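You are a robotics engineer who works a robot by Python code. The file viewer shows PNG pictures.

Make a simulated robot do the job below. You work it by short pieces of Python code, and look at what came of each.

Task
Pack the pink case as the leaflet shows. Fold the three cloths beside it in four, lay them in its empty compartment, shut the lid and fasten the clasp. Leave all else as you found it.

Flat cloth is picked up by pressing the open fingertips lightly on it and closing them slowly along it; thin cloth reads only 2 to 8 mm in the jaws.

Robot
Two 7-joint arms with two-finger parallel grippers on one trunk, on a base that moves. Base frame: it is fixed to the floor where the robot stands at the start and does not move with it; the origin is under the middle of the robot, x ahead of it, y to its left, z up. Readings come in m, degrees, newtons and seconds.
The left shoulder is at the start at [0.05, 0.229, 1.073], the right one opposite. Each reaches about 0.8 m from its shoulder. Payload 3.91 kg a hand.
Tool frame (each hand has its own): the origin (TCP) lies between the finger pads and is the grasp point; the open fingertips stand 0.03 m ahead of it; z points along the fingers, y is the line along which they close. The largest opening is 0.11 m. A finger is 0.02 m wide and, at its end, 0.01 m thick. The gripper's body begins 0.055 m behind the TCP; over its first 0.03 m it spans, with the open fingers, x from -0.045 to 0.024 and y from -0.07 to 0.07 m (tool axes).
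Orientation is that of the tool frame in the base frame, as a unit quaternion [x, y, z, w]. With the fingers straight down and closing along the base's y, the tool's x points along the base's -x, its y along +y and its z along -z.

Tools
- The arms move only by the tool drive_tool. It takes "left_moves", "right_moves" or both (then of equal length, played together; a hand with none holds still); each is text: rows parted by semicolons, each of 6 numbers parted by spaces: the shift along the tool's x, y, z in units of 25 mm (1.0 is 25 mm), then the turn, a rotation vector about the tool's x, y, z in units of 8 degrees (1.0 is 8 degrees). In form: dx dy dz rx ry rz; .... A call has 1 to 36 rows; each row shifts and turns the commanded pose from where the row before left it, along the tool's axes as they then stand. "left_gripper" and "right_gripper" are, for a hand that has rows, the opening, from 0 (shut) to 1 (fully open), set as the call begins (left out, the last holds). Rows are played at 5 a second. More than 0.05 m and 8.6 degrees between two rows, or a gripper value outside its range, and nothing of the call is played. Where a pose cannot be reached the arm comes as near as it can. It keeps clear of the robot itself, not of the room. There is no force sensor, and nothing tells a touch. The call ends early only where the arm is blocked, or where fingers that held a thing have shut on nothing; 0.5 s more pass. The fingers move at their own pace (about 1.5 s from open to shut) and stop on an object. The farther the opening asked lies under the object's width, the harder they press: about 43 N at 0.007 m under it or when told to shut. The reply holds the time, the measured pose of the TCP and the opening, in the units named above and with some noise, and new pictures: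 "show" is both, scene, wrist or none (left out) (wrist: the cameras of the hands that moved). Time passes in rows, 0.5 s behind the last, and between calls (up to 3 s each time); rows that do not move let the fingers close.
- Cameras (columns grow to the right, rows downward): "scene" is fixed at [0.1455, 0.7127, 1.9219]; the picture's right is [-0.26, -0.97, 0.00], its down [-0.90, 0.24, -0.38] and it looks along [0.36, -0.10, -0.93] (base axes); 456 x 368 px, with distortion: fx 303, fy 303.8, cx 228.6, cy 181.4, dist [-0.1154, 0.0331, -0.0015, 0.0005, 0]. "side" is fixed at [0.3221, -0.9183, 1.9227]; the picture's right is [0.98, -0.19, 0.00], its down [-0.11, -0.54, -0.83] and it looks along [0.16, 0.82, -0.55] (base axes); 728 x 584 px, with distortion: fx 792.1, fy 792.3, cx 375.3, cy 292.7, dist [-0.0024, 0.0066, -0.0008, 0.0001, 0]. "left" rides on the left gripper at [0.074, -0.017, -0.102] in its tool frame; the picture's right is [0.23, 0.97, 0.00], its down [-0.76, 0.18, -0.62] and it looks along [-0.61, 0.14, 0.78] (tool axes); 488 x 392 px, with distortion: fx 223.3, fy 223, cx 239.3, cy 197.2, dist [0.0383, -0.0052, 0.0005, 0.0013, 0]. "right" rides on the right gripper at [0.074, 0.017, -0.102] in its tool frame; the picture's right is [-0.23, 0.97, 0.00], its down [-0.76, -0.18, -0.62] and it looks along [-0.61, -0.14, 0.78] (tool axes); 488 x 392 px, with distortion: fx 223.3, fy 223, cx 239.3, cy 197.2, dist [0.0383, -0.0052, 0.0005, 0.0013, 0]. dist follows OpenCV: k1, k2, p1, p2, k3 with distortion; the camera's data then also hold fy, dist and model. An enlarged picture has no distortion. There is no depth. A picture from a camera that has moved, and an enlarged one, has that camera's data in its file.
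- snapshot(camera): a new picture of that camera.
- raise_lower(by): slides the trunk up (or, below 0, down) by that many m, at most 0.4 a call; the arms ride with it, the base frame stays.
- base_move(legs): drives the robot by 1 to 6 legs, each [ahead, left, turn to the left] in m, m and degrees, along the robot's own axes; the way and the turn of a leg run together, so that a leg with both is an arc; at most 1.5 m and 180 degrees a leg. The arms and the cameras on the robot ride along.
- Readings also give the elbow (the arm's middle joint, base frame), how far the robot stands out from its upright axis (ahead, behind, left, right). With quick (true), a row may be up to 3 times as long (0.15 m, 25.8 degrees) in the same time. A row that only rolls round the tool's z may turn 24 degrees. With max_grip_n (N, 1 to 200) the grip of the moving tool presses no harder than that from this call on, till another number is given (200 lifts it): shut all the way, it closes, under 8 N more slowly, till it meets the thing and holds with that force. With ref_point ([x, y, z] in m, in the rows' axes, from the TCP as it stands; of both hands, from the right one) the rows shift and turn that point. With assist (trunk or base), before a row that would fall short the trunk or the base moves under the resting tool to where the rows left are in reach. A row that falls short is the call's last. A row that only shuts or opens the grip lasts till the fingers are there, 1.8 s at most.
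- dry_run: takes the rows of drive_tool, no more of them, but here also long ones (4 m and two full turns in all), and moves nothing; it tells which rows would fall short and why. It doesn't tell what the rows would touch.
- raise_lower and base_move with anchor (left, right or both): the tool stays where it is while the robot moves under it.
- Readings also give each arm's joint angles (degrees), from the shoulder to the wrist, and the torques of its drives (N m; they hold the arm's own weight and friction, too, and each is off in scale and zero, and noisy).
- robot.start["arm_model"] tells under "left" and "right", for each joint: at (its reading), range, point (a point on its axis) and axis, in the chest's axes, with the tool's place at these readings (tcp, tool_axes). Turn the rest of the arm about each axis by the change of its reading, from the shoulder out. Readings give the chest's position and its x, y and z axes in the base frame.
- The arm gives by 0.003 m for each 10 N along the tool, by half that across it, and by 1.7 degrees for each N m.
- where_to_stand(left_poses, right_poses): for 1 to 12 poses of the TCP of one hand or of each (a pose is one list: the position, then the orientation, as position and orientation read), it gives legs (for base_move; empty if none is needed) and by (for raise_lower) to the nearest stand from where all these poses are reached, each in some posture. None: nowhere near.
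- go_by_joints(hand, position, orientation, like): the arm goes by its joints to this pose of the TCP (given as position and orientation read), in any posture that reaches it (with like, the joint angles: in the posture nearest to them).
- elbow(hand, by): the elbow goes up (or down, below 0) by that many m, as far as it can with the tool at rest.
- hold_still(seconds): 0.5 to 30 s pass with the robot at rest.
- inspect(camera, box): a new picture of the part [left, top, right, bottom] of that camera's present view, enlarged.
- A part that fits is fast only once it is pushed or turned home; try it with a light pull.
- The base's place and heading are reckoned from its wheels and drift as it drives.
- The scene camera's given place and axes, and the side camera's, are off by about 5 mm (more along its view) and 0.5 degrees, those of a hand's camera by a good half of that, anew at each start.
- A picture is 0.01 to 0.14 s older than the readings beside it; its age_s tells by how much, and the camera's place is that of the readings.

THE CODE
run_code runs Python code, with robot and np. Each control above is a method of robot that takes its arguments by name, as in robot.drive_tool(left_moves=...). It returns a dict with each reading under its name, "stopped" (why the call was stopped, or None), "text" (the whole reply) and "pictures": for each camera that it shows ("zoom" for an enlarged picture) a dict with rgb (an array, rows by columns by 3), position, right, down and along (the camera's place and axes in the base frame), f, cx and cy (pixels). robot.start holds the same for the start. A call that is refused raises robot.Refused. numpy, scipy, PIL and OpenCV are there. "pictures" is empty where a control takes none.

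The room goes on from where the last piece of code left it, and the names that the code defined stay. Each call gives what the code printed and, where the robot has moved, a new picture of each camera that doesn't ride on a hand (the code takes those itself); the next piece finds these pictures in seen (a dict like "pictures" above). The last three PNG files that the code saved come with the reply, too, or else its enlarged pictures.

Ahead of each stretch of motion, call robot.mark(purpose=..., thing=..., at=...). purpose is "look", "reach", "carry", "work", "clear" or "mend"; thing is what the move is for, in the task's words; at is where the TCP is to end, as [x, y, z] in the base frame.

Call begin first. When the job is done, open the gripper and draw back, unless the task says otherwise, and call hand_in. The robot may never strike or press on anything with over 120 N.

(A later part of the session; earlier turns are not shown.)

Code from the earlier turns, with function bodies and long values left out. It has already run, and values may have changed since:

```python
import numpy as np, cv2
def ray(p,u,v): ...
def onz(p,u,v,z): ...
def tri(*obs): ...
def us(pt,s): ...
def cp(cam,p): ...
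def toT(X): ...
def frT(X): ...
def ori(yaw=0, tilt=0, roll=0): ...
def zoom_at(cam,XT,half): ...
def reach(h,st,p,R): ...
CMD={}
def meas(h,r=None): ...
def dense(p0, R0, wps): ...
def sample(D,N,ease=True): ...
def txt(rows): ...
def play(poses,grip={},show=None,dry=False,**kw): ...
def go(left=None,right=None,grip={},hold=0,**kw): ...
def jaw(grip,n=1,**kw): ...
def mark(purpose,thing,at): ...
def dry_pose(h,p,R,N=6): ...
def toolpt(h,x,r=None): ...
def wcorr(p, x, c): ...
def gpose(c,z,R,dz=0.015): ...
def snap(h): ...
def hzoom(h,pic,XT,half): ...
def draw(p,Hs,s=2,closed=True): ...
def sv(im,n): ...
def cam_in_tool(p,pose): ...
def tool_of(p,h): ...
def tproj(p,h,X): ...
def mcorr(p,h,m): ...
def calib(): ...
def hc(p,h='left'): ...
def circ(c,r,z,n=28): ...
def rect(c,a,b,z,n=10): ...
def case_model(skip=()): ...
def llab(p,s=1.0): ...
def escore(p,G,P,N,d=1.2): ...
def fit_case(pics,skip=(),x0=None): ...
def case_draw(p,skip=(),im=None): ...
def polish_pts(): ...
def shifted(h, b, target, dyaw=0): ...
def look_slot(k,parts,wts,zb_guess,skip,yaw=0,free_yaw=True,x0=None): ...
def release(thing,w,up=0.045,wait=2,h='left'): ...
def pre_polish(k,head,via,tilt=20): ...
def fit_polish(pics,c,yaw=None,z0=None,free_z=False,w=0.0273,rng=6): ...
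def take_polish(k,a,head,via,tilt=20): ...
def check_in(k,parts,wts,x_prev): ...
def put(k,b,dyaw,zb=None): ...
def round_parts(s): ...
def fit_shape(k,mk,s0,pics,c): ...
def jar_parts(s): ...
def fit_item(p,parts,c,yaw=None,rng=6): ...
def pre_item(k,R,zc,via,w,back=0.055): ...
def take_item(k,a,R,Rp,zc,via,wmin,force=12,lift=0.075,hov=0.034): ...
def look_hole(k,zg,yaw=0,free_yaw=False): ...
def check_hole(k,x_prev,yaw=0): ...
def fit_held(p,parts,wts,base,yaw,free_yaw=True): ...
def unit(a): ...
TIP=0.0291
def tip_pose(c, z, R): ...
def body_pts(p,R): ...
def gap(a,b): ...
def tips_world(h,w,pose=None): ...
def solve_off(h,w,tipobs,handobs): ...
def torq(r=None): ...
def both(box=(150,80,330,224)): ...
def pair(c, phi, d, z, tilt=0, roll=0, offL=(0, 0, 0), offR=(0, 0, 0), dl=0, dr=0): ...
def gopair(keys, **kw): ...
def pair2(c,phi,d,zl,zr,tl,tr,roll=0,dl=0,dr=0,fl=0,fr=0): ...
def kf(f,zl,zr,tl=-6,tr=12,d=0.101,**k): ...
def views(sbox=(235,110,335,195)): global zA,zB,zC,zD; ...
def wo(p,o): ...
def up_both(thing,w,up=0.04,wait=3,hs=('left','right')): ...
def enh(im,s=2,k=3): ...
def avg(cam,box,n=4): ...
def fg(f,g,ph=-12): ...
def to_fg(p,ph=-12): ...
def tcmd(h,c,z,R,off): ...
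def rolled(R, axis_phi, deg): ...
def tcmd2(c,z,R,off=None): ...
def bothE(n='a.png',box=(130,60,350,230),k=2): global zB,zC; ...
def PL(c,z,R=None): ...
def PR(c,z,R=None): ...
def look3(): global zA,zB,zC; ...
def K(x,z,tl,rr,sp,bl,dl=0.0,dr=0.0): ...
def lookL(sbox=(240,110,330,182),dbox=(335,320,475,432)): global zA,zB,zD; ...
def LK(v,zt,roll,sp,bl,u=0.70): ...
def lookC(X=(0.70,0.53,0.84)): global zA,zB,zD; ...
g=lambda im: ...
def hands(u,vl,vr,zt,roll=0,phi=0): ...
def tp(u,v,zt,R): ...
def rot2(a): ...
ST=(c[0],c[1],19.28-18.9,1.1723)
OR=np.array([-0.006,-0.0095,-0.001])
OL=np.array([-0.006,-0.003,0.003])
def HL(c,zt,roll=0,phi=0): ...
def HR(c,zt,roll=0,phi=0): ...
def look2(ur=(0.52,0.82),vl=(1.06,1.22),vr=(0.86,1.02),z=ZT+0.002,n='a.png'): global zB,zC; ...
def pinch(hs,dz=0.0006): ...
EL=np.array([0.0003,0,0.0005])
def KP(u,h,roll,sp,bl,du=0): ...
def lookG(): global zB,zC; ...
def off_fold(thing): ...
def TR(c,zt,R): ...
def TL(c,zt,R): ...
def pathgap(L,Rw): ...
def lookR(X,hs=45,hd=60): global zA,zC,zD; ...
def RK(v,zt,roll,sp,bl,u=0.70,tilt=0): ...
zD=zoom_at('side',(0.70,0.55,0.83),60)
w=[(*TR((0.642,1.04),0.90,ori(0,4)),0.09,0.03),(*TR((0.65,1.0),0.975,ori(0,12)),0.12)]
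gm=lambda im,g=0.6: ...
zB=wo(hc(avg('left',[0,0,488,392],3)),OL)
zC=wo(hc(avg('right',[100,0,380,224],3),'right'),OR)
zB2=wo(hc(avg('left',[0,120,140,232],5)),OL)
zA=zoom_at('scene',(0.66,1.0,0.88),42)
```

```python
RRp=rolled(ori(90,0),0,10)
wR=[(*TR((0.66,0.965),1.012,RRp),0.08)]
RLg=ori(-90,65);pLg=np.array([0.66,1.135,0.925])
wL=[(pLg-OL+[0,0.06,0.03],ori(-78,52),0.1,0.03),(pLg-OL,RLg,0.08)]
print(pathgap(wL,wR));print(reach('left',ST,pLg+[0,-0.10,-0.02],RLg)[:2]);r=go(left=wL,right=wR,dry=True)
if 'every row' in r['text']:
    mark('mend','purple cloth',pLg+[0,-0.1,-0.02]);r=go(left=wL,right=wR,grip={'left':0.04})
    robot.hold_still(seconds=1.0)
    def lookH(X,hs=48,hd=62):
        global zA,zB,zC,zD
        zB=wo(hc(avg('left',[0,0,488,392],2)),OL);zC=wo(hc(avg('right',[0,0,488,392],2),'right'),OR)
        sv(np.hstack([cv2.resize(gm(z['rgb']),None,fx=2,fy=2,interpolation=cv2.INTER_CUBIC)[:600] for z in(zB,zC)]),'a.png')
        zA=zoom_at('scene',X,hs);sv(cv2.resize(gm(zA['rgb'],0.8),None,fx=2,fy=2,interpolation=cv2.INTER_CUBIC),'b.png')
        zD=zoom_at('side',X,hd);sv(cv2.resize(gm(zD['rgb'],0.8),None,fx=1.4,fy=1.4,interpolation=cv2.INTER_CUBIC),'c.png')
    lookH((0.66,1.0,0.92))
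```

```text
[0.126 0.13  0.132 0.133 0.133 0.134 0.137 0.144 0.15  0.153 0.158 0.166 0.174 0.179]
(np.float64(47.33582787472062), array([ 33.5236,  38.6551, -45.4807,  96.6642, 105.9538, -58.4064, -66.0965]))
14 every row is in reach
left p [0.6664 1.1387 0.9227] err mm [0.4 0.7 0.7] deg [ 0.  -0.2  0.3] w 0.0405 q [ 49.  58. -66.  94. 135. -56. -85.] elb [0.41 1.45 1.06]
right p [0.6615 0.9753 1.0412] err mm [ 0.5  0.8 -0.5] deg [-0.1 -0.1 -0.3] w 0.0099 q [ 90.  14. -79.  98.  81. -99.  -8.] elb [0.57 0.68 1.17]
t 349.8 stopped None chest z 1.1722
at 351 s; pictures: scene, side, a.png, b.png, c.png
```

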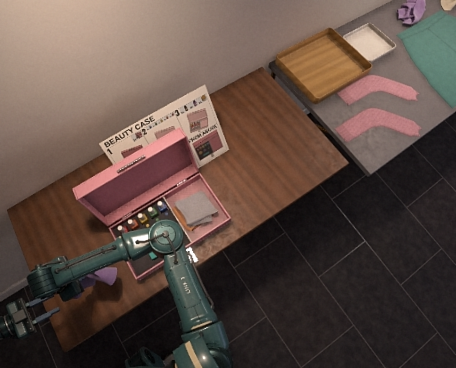

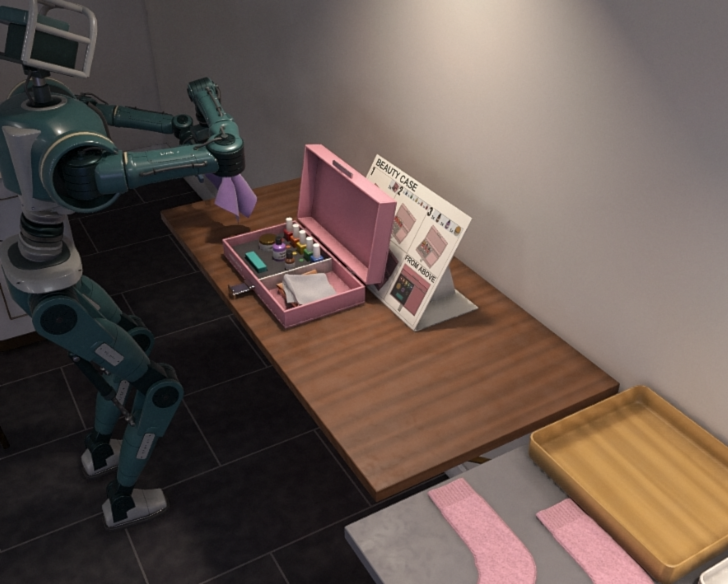

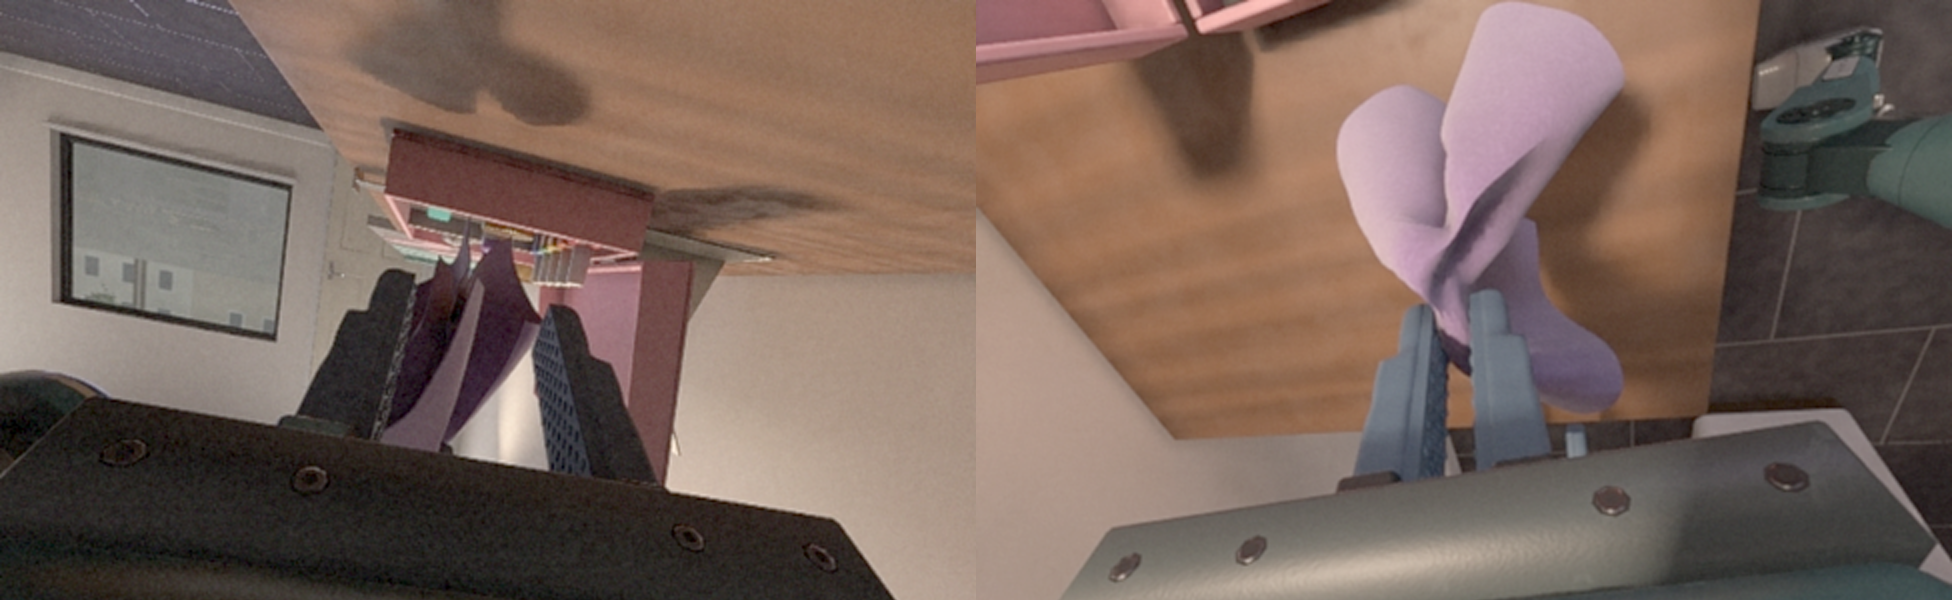

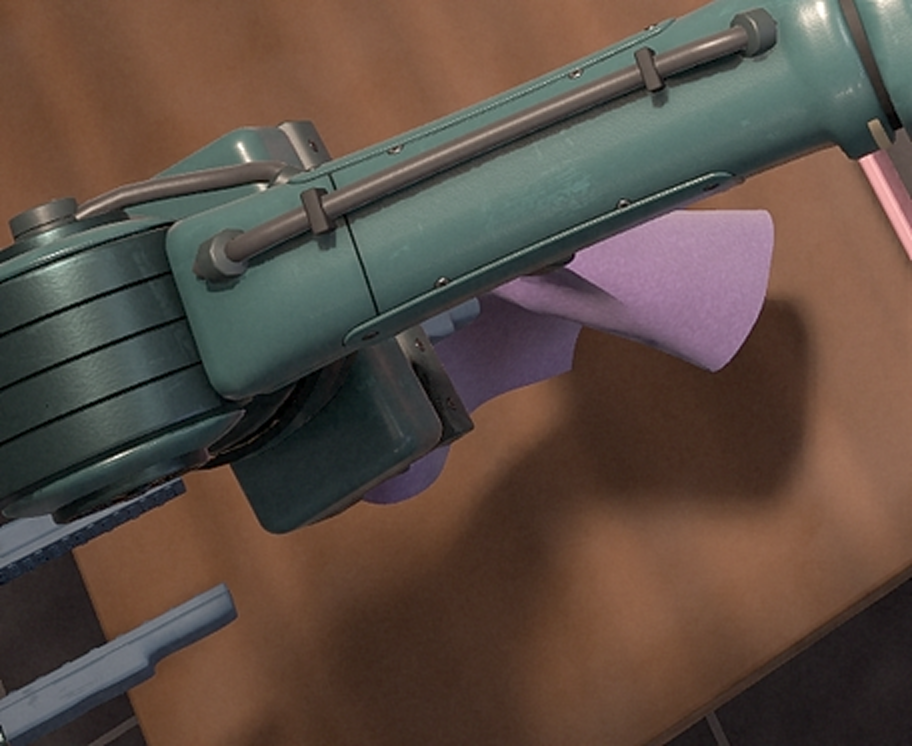

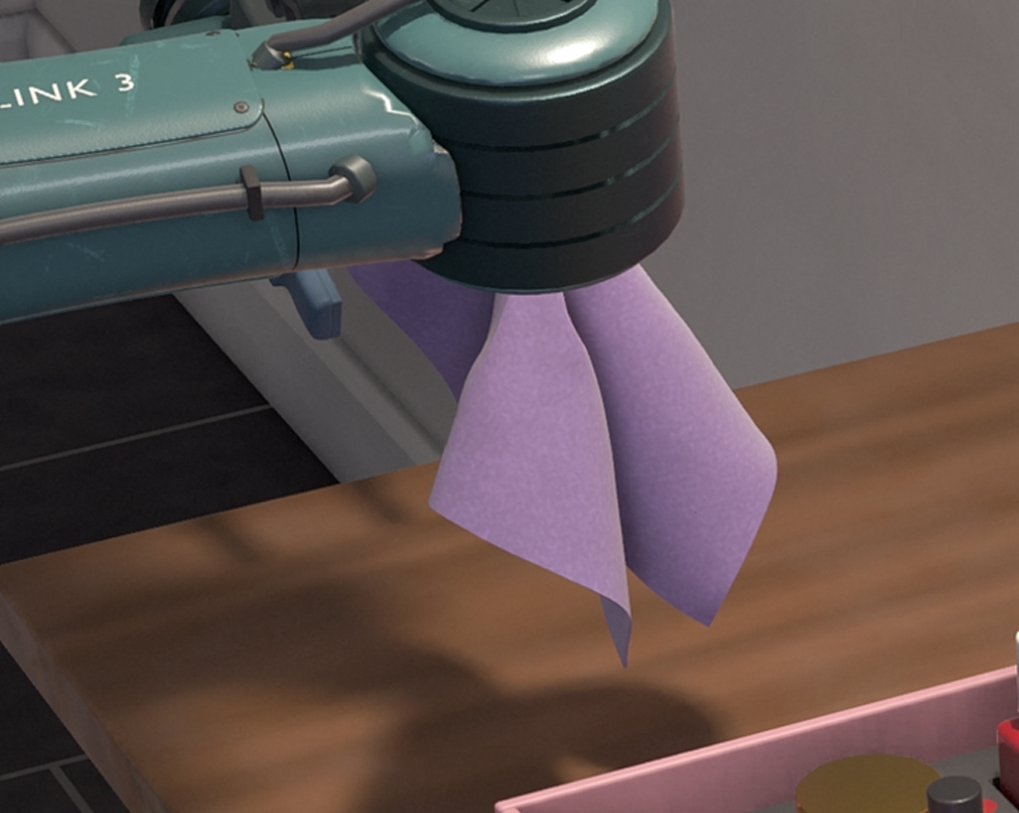

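```python
zB3=wo(hc(avg('left',[165,100,315,230],5)),OL);sv(cv2.resize(enh(gm(zB3['rgb'],0.5),1.0,2),None,fx=2,fy=2,interpolation=cv2.INTER_CUBIC)[::-1,::-1].copy(),'a.png')
print(zB3['rgb'].shape)
for n,pt in(('C1',(626,667)),('C2',(710,626))):
    print(n,[toT(onz(zD,*us(pt,1.4),z)).round(3) for z in(0.83,0.85,0.87)])
    for q in((468,218),(497,237),(440,256),(478,281)):
        X,e2=tri((zD,*us(pt,1.4)),(zB,*us(q,2)));print('  ',q,toT(X).round(3),e2)
for q in((440,256),(478,281),(572,372)):
    print(q,[ (lambda o,r_:(toT(o)+toT(r_)*(v-toT(o)[1])/toT(r_)[1]).round(3))(*ray(zB,*us(q,2))) for v in(1.06,1.03,1.0,0.97)])
print([toT(onz(zA,*us((572,371),2),z)).round(3) for z in(0.87,0.89,0.91)])
for q in((440,256),(478,281),(468,218)):
    X,e2=tri((zA,*us((572,371),2)),(zB,*us(q,2)));print('  sc',q,toT(X).round(3),e2)
    X,e2=tri((zC,*us((1535-976,222),2)),(zB,*us(q,2)));print('  rc',q,toT(X).round(3),e2)
```

```text
(392, 488, 3)
C1 [array([0.679, 0.963, 0.83 ]), array([0.667, 0.928, 0.85 ]), array([0.654, 0.892, 0.87 ])]
   (468, 218) [0.66  0.911 0.859] [0.0005, 0.0005]
   (497, 237) [0.673 0.919 0.862] [0.0114, 0.0114]
   (440, 256) [0.645 0.864 0.887] [0.0004, 0.0004]
   (478, 281) [0.664 0.879 0.889] [0.0183, 0.0183]
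C2 [array([0.716, 0.977, 0.83 ]), array([0.703, 0.941, 0.85 ]), array([0.69 , 0.905, 0.87 ])]
   (468, 218) [0.674 0.899 0.866] [0.0159, 0.0159]
   (497, 237) [0.687 0.904 0.869] [0.0036, 0.0036]
   (440, 256) [0.657 0.85  0.894] [0.0145, 0.0145]
   (478, 281) [0.677 0.861 0.897] [0.004, 0.004]
(440, 256) [array([0.645, 1.06 , 0.896]), array([0.645, 1.03 , 0.895]), array([0.645, 1.   , 0.893]), array([0.645, 0.97 , 0.892])]
(478, 281) [array([0.662, 1.06 , 0.903]), array([0.665, 1.03 , 0.902]), array([0.668, 1.   , 0.902]), array([0.67 , 0.97 , 0.901])]
(572, 372) [array([0.713, 1.06 , 0.933]), array([0.723, 1.03 , 0.937]), array([0.733, 1.   , 0.941]), array([0.743, 0.97 , 0.946])]
[array([0.649, 0.987, 0.87 ]), array([0.644, 0.981, 0.89 ]), array([0.639, 0.974, 0.91 ])]
  sc (440, 256) [0.644 0.98  0.892] [0.0007, 0.0007]
  rc (440, 256) [0.643 0.98  0.892] [0.0014, 0.0014]
  sc (478, 281) [0.656 0.981 0.898] [0.0138, 0.0138]
  rc (478, 281) [0.655 0.979 0.9  ] [0.0141, 0.0141]
  sc (468, 218) [0.653 0.988 0.868] [0.0032, 0.0032]
  rc (468, 218) [0.65  0.988 0.869] [0.0061, 0.0061]
at 351 s; pictures: a.png
```

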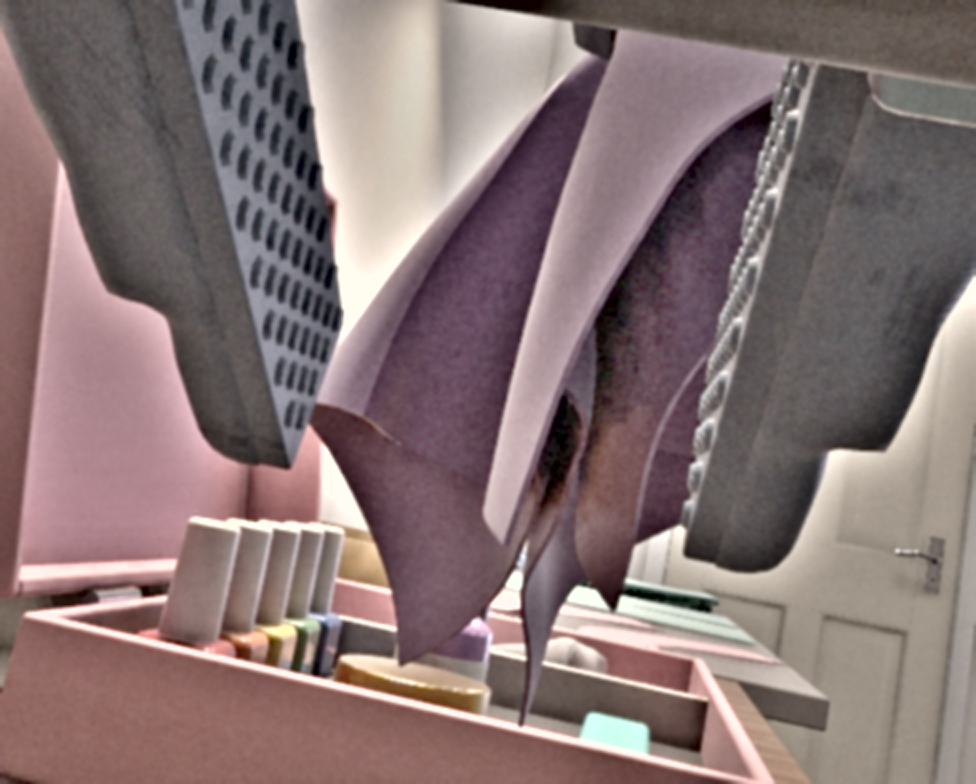

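```python
tips=np.array([0.662,0.998,0.909]);pg=tips-TIP*RLg[:,2]-OL-EL
w=[(pg+[0,0.04,0.002],RLg,0.08,0.01),(pg,RLg,0.05)]
print(gap((pg,RLg),CMD['right']));r=go(left=w,dry=True);mark('mend','purple cloth',pg)
r=go(left=w,grip={'left':0.028})
zB4=wo(hc(avg('left',[150,70,330,230],4)),OL);sv(cv2.resize(enh(gm(zB4['rgb'],0.5),1.0,2),None,fx=2,fy=2,interpolation=cv2.INTER_CUBIC)[::-1,::-1].copy(),'a.png')
zC=wo(hc(avg('right',[170,60,370,230],3),'right'),OR);sv(cv2.resize(gm(zC['rgb']),None,fx=1.6,fy=1.6,interpolation=cv2.INTER_CUBIC),'b.png')
```

```text
0.10994469985231871
10 every row is in reach
left p [0.6688 1.028  0.9179] err mm [1.1 0.6 0.1] deg [ 0.  -0.4  0.3] w 0.0283 q [ 54.  46. -74.  96. 126. -44. -73.] elb [0.46 1.41 1.04]
t 353.4 stopped None chest z 1.1728
at 354 s; pictures: scene, side, a.png, b.png
```

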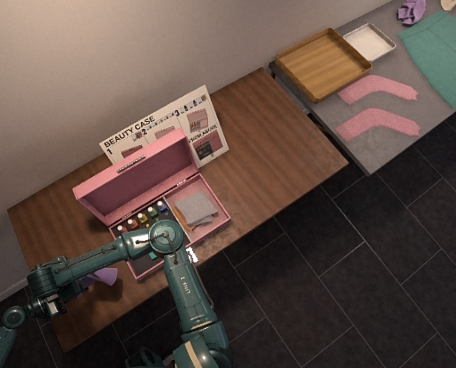

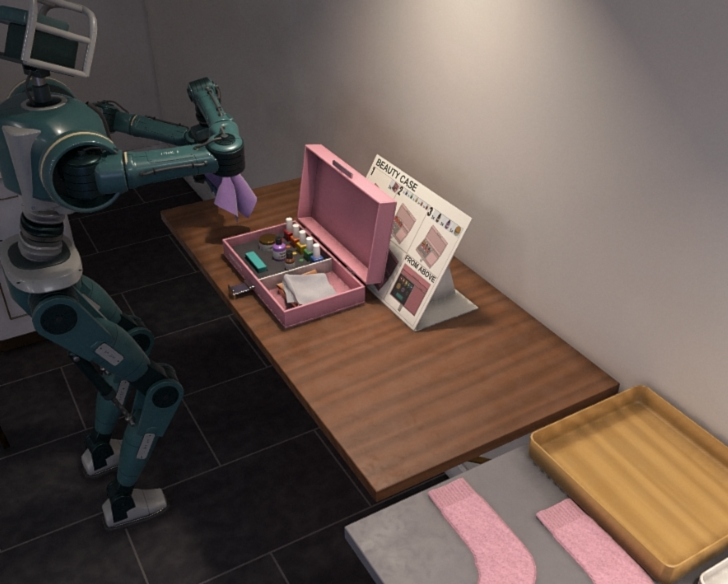

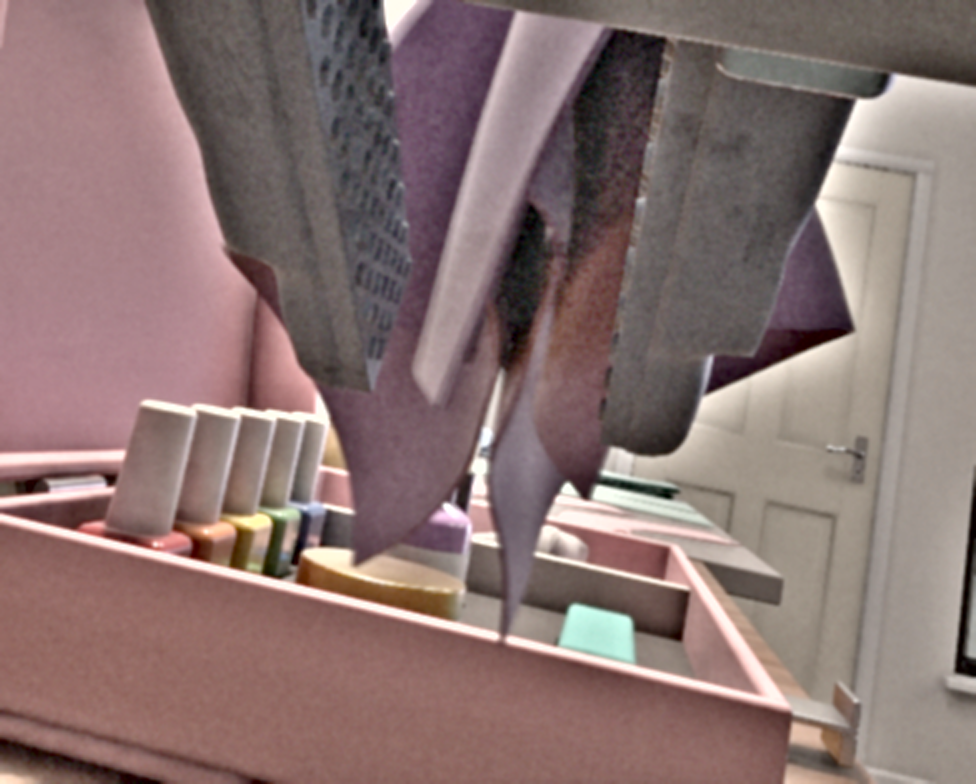

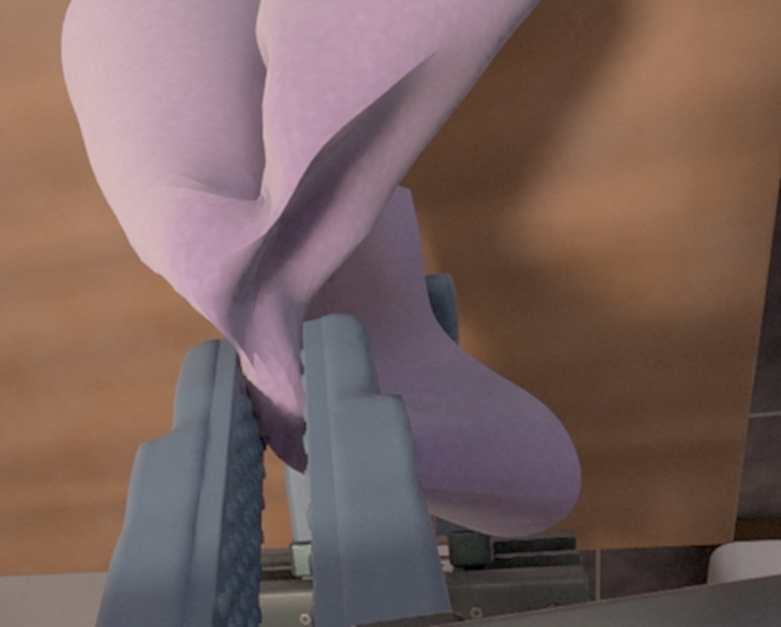

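```python
fl=lambda pt,s=2:us((975-pt[0],783-pt[1]),s)
for n,a,b in(('A',(503,545),(440,404)),('A2',(483,512),(413,374)),("A'",(614,608),(586,496)),('C1',(522,724),(503,640)),('C2',(402,664),(358,564))):
    X,e2=tri((zB3,*fl(a)),(zB4,*fl(b)));X=toT(X);p,R=meas('left');print(n,X.round(4),e2,'tool',(R.T@(X-p-OL)).round(4))
o,r_=ray(zB4,*fl((440,404)));o=toT(o);r_=toT(r_);p,R=meas('left')
for v in(1.04,1.02,1.0): X=o+r_*(v-o[1])/r_[1];print(X.round(4),(R.T@(X-p-OL)).round(4))
```

```text
A [0.664  1.0324 0.9006] [0.0001, 0.0001] tool [0.0216 0.0011 0.0018]
A2 [0.6708 1.0119 0.9043] [0.0007, 0.0007] tool [0.0096 0.0078 0.0189]
A' [0.6442 2.1084 0.9444] [0.0002, 0.0002] tool [ 0.4369 -0.0137 -0.9918]
C1 [0.6613 0.8906 0.855 ] [0.0012, 0.0012] tool [ 0.0029 -0.0026  0.1497]
C2 [0.6992 0.8689 0.8601] [0.0, 0.0] tool [-0.0108  0.0353  0.1674]
[0.6629 1.04   0.9006] [ 0.0247  0.     -0.005 ]
[0.6658 1.02   0.9007] [0.0162 0.0028 0.0131]
[0.6687 1.     0.9008] [0.0077 0.0056 0.0312]
at 354 s; pictures: none, as the robot has not moved
```

```python
p,R=CMD['left']
P=[(p+[0,0,-0.003],R),(p+[0,0,-0.005],R),(p+[0,0,-0.005],R),(p+[0,0,-0.005],R)]
r=play({'left':P},{'left':0},max_grip_n=25)
zB4=wo(hc(avg('left',[150,70,330,230],3)),OL);sv(cv2.resize(enh(gm(zB4['rgb'],0.5),1.0,2),None,fx=2,fy=2,interpolation=cv2.INTER_CUBIC)[::-1,::-1].copy(),'a.png')
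```

```text
left p [0.6691 1.028  0.913 ] err mm [1.4 0.6 0.2] deg [ 0.2 -0.1  0.2] w 0.0018 q [ 54.  45. -74.  96. 126. -44. -74.] elb [0.46 1.41 1.04]
t 354.8 stopped None chest z 1.1728
at 355 s; pictures: scene, side, a.png
```

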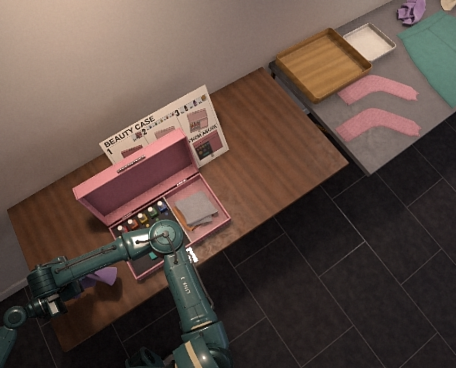

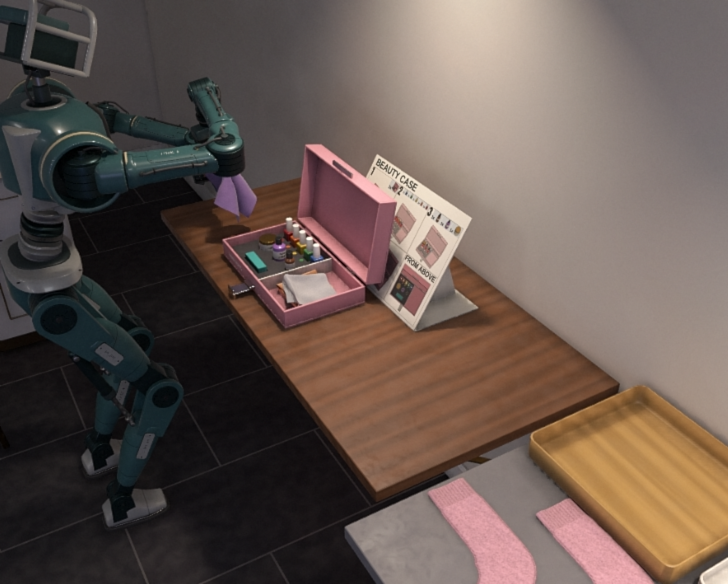

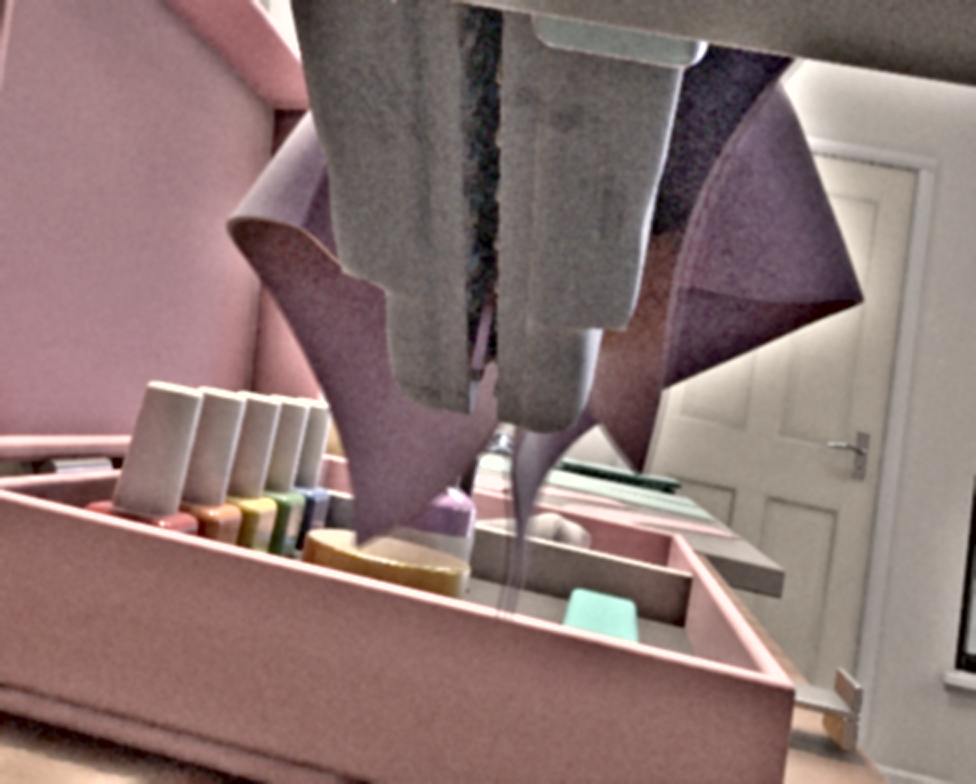

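```python
R1=rolled(ori(-90,25),0,6);R2=rolled(ori(-90,0),0,12)
wL=[(*TL((0.665,1.05),0.96,ori(-90,48)),0.1,0.03),(*TL((0.67,1.072),1.035,R1),0.1)]
wR=[(*TR((0.665,0.968),1.05,rolled(ori(90,0),0,12)),0.03)]
print(pathgap(wL,wR));r=go(left=wL,right=wR,dry=True)
if 'every row' in r['text']:
    mark('mend','purple cloth',wL[-1][0]);r=go(left=wL,right=wR)
    lookH((0.66,1.0,0.97))
```

```text
[0.111 0.105 0.1   0.095 0.091 0.087 0.082 0.076 0.07  0.063 0.058 0.053 0.049 0.048]
10 every row is in reach
left p [0.6729 1.0879 1.0577] err mm [-0.1  0.6 -0. ] deg [ 0.3 -0.2  0.1] w 0.0018 q [ 93.  47. -83. 108. 102. -74. -32.] elb [0.49 1.42 1.18]
right p [0.6649 0.9774 1.0791] err mm [ 0.  -0.1 -0.4] deg [ 0.   0.1 -0.2] w 0.0099 q [ 96.  14. -81.  96.  86. -99.  -8.] elb [0.57 0.69 1.21]
t 357.9 stopped None chest z 1.1725
at 359 s; pictures: scene, side, a.png, b.png, c.png
```

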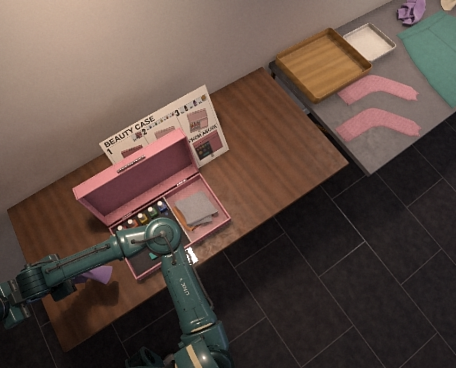

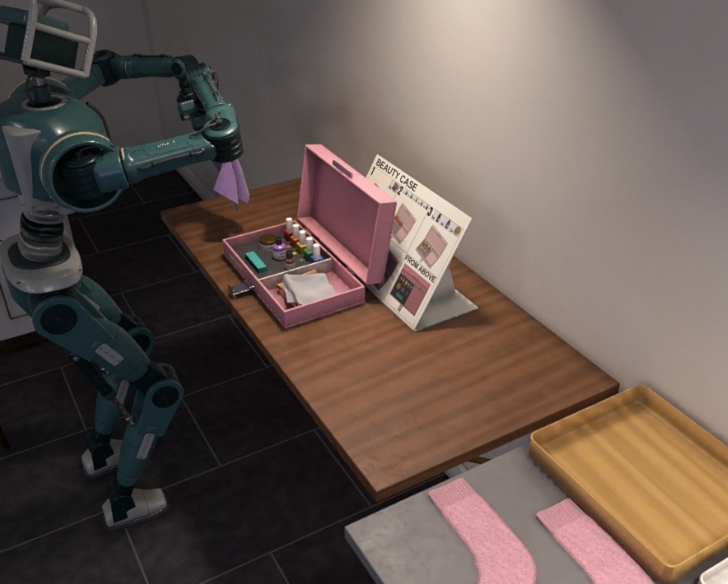

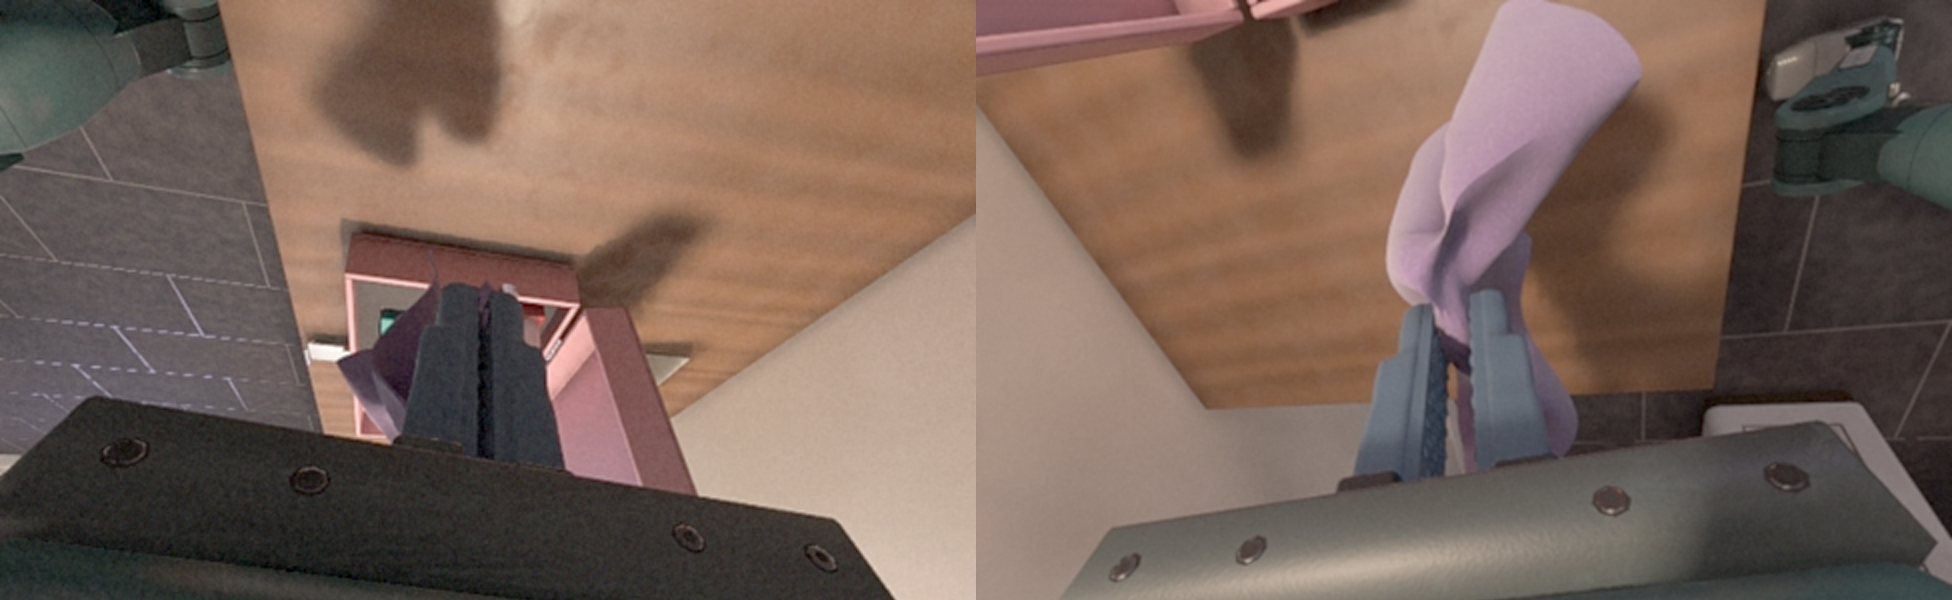

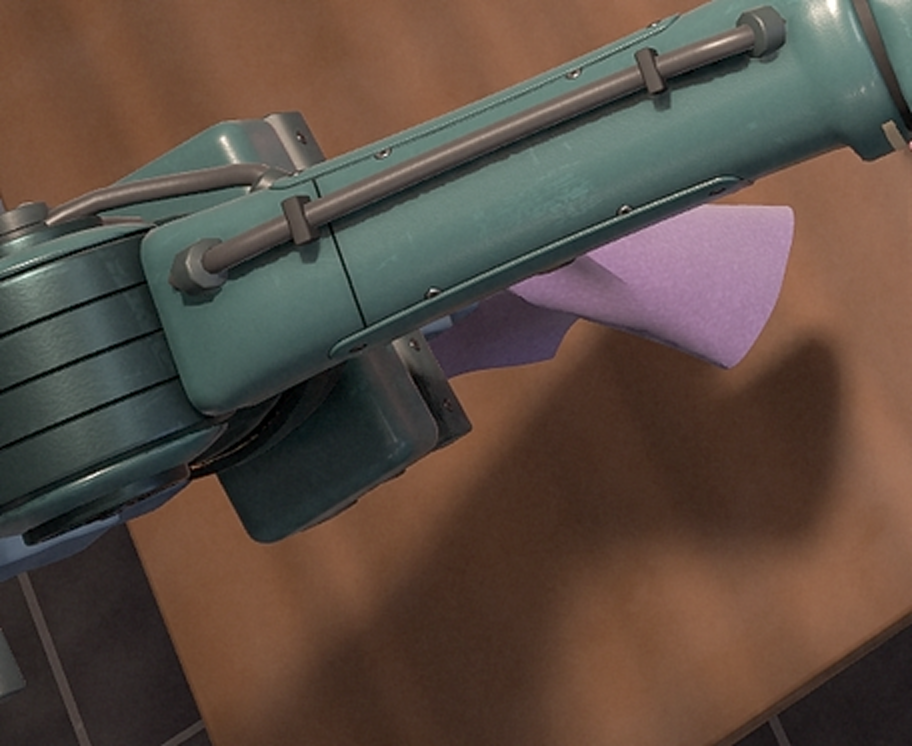

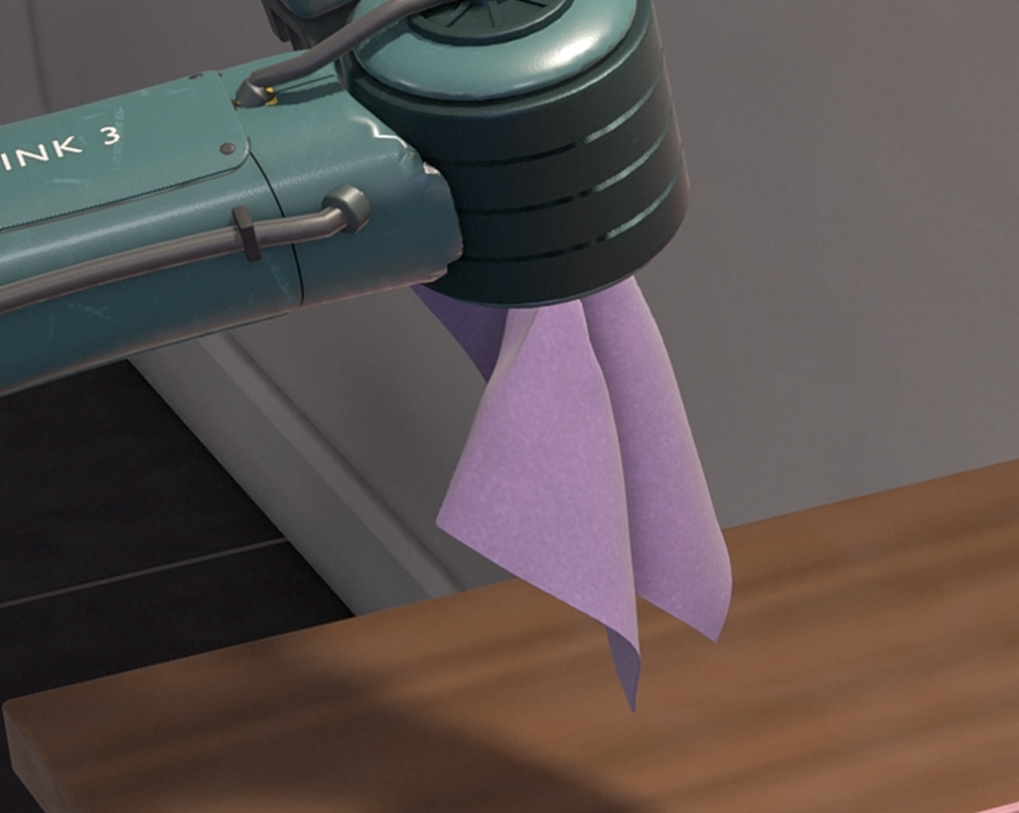

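```python
R2=rolled(ori(-90,0),0,10)
wL=[(*TL((0.685,1.135),1.11,R2),0.08)]
p,R=CMD['right']
wR=[(p+[0,-0.035,0.01],R,0.1,0.015),(np.array([0.665,0.915,0.975]),ori(90,48),0.1)]
DL=dense(*CMD['left'],wL);DR=dense(*CMD['right'],wR);N=10
P={'left':[CMD['left']]*2+sample(DL,N),'right':[CMD['right']]*2+sample(DR,N)}
print(np.round([gap(a,b) for a,b in zip(P['left'],P['right'])],3));r=play(P,dry=True)
if 'every row' in r['text']:
    mark('mend','purple cloth',wL[-1][0]);r=play(P,{'right':0.04})
    lookH((0.685,1.11,0.95),55,70)
```

```text
[0.048 0.048 0.06  0.08  0.096 0.111 0.129 0.149 0.171 0.194 0.218 0.23 ]
12 every row is in reach
left p [0.6866 1.1381 1.1352] err mm [0.9 0.1 0. ] deg [ 0.  -0.1 -0. ] w 0.0018 q [109.  41. -87. 101.  98. -98. -29.] elb [0.5  1.39 1.25]
right p [0.6652 0.9149 0.9747] err mm [ 0.2 -0.1 -0.3] deg [-0.1 -0.1 -0.1] w 0.0398 q [ 61.  44. -65. 105. 100. -60. -41.] elb [0.48 0.54 1.06]
t 362.3 stopped None chest z 1.172
Traceback (most recent call last):
  File "code145", line 10, in <module>
    lookH((0.685,1.11,0.95),55,70)
    ~~~~~^^^^^^^^^^^^^^^^^^^^^^^^^
  File "code139", line 13, in lookH
    zA=zoom_at('scene',X,hs);sv(cv2.resize(gm(zA['rgb'],0.8),None,fx=2,fy=2,interpolation=cv2.INTER_CUBIC),'b.png')
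  File "code12", line 6, in zoom_at
    return cp(cam,zoom(cam,[u-half,v-half*0.8,u+half,v+half*0.8]))
                  ~~~~^^^^^^^^^^^^^^^^^^^^^^^^^^^^^^^^^^^^^^^^^^^
  File "code4", line 26, in zoom
    def zoom(cam,box): return robot.inspect(camera=cam,box=[float(b) for b in box])['pictures']['zoom']
                              ~~~~~~~~~~~~~^^^^^^^^^^^^^^^^^^^^^^^^^^^^^^^^^^^^^^^^
Refused: -8.15825407432007 is not a number from 0 to 456
at 364 s; pictures: scene, side, a.png
```

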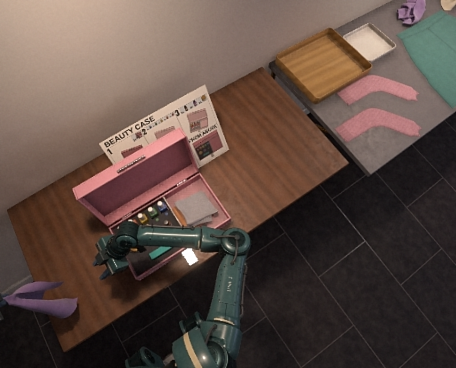

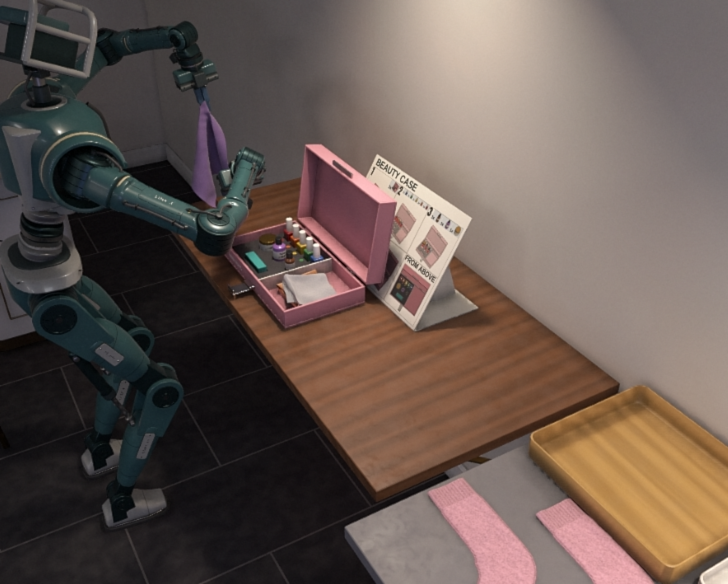

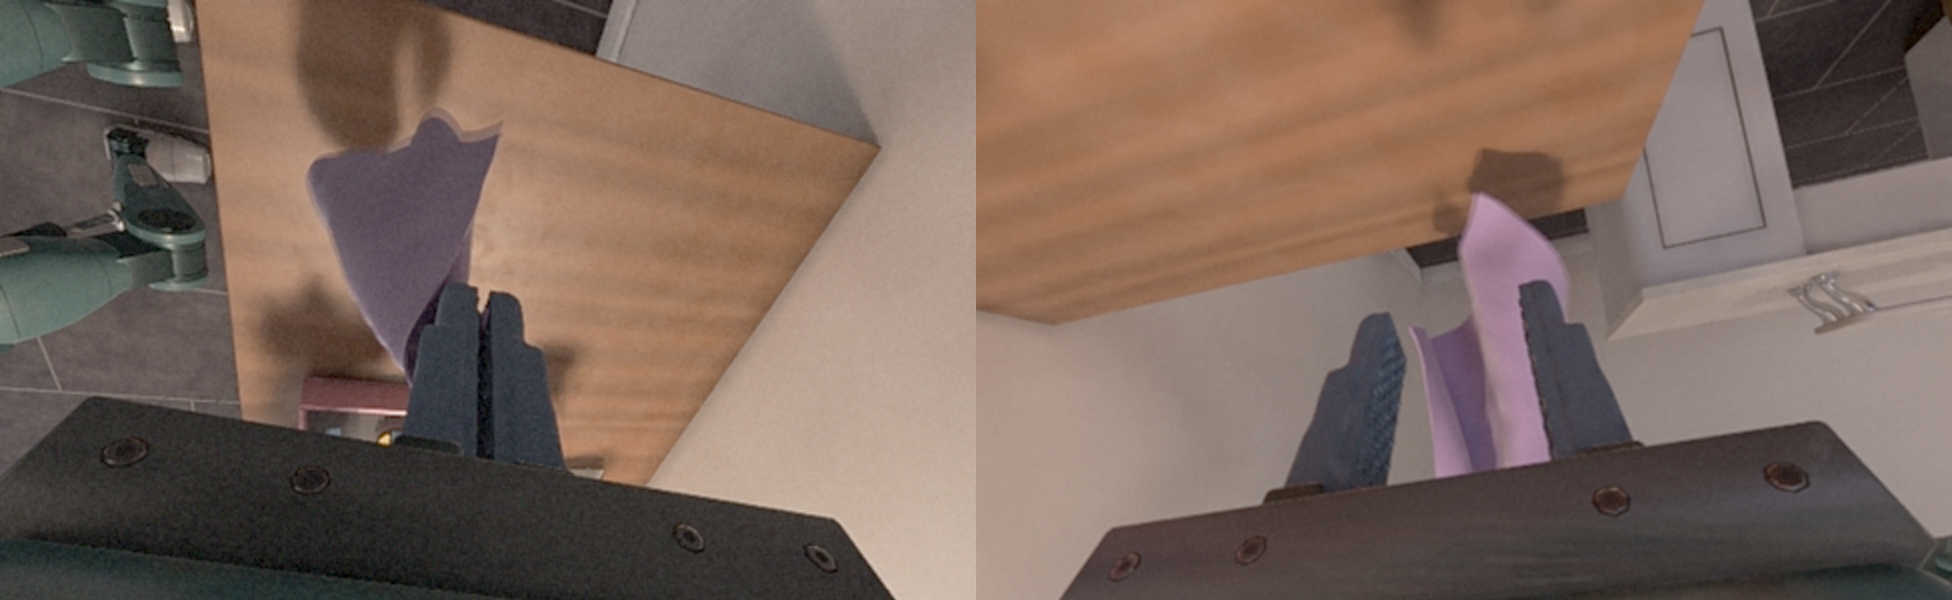

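```python
zA=cp('scene',avg('scene',(0,255,95,331),2));sv(cv2.resize(gm(zA['rgb'],0.8),None,fx=2,fy=2,interpolation=cv2.INTER_CUBIC),'a.png')
zD=cp('side',avg('side',(130,75,310,220),2));sv(cv2.resize(gm(zD['rgb'],0.7),None,fx=1.5,fy=1.5,interpolation=cv2.INTER_CUBIC),'b.png')
zB=wo(hc(avg('left',[120,30,300,200],2)),OL);zC=wo(hc(avg('right',[170,80,350,250],2),'right'),OR)
sv(np.hstack([cv2.resize(enh(gm(z['rgb']),1.0,2),(976,784),interpolation=cv2.INTER_CUBIC) for z in(zB,zC)]),'c.png')
```

```text
at 365 s; pictures: a.png, b.png, c.png
```

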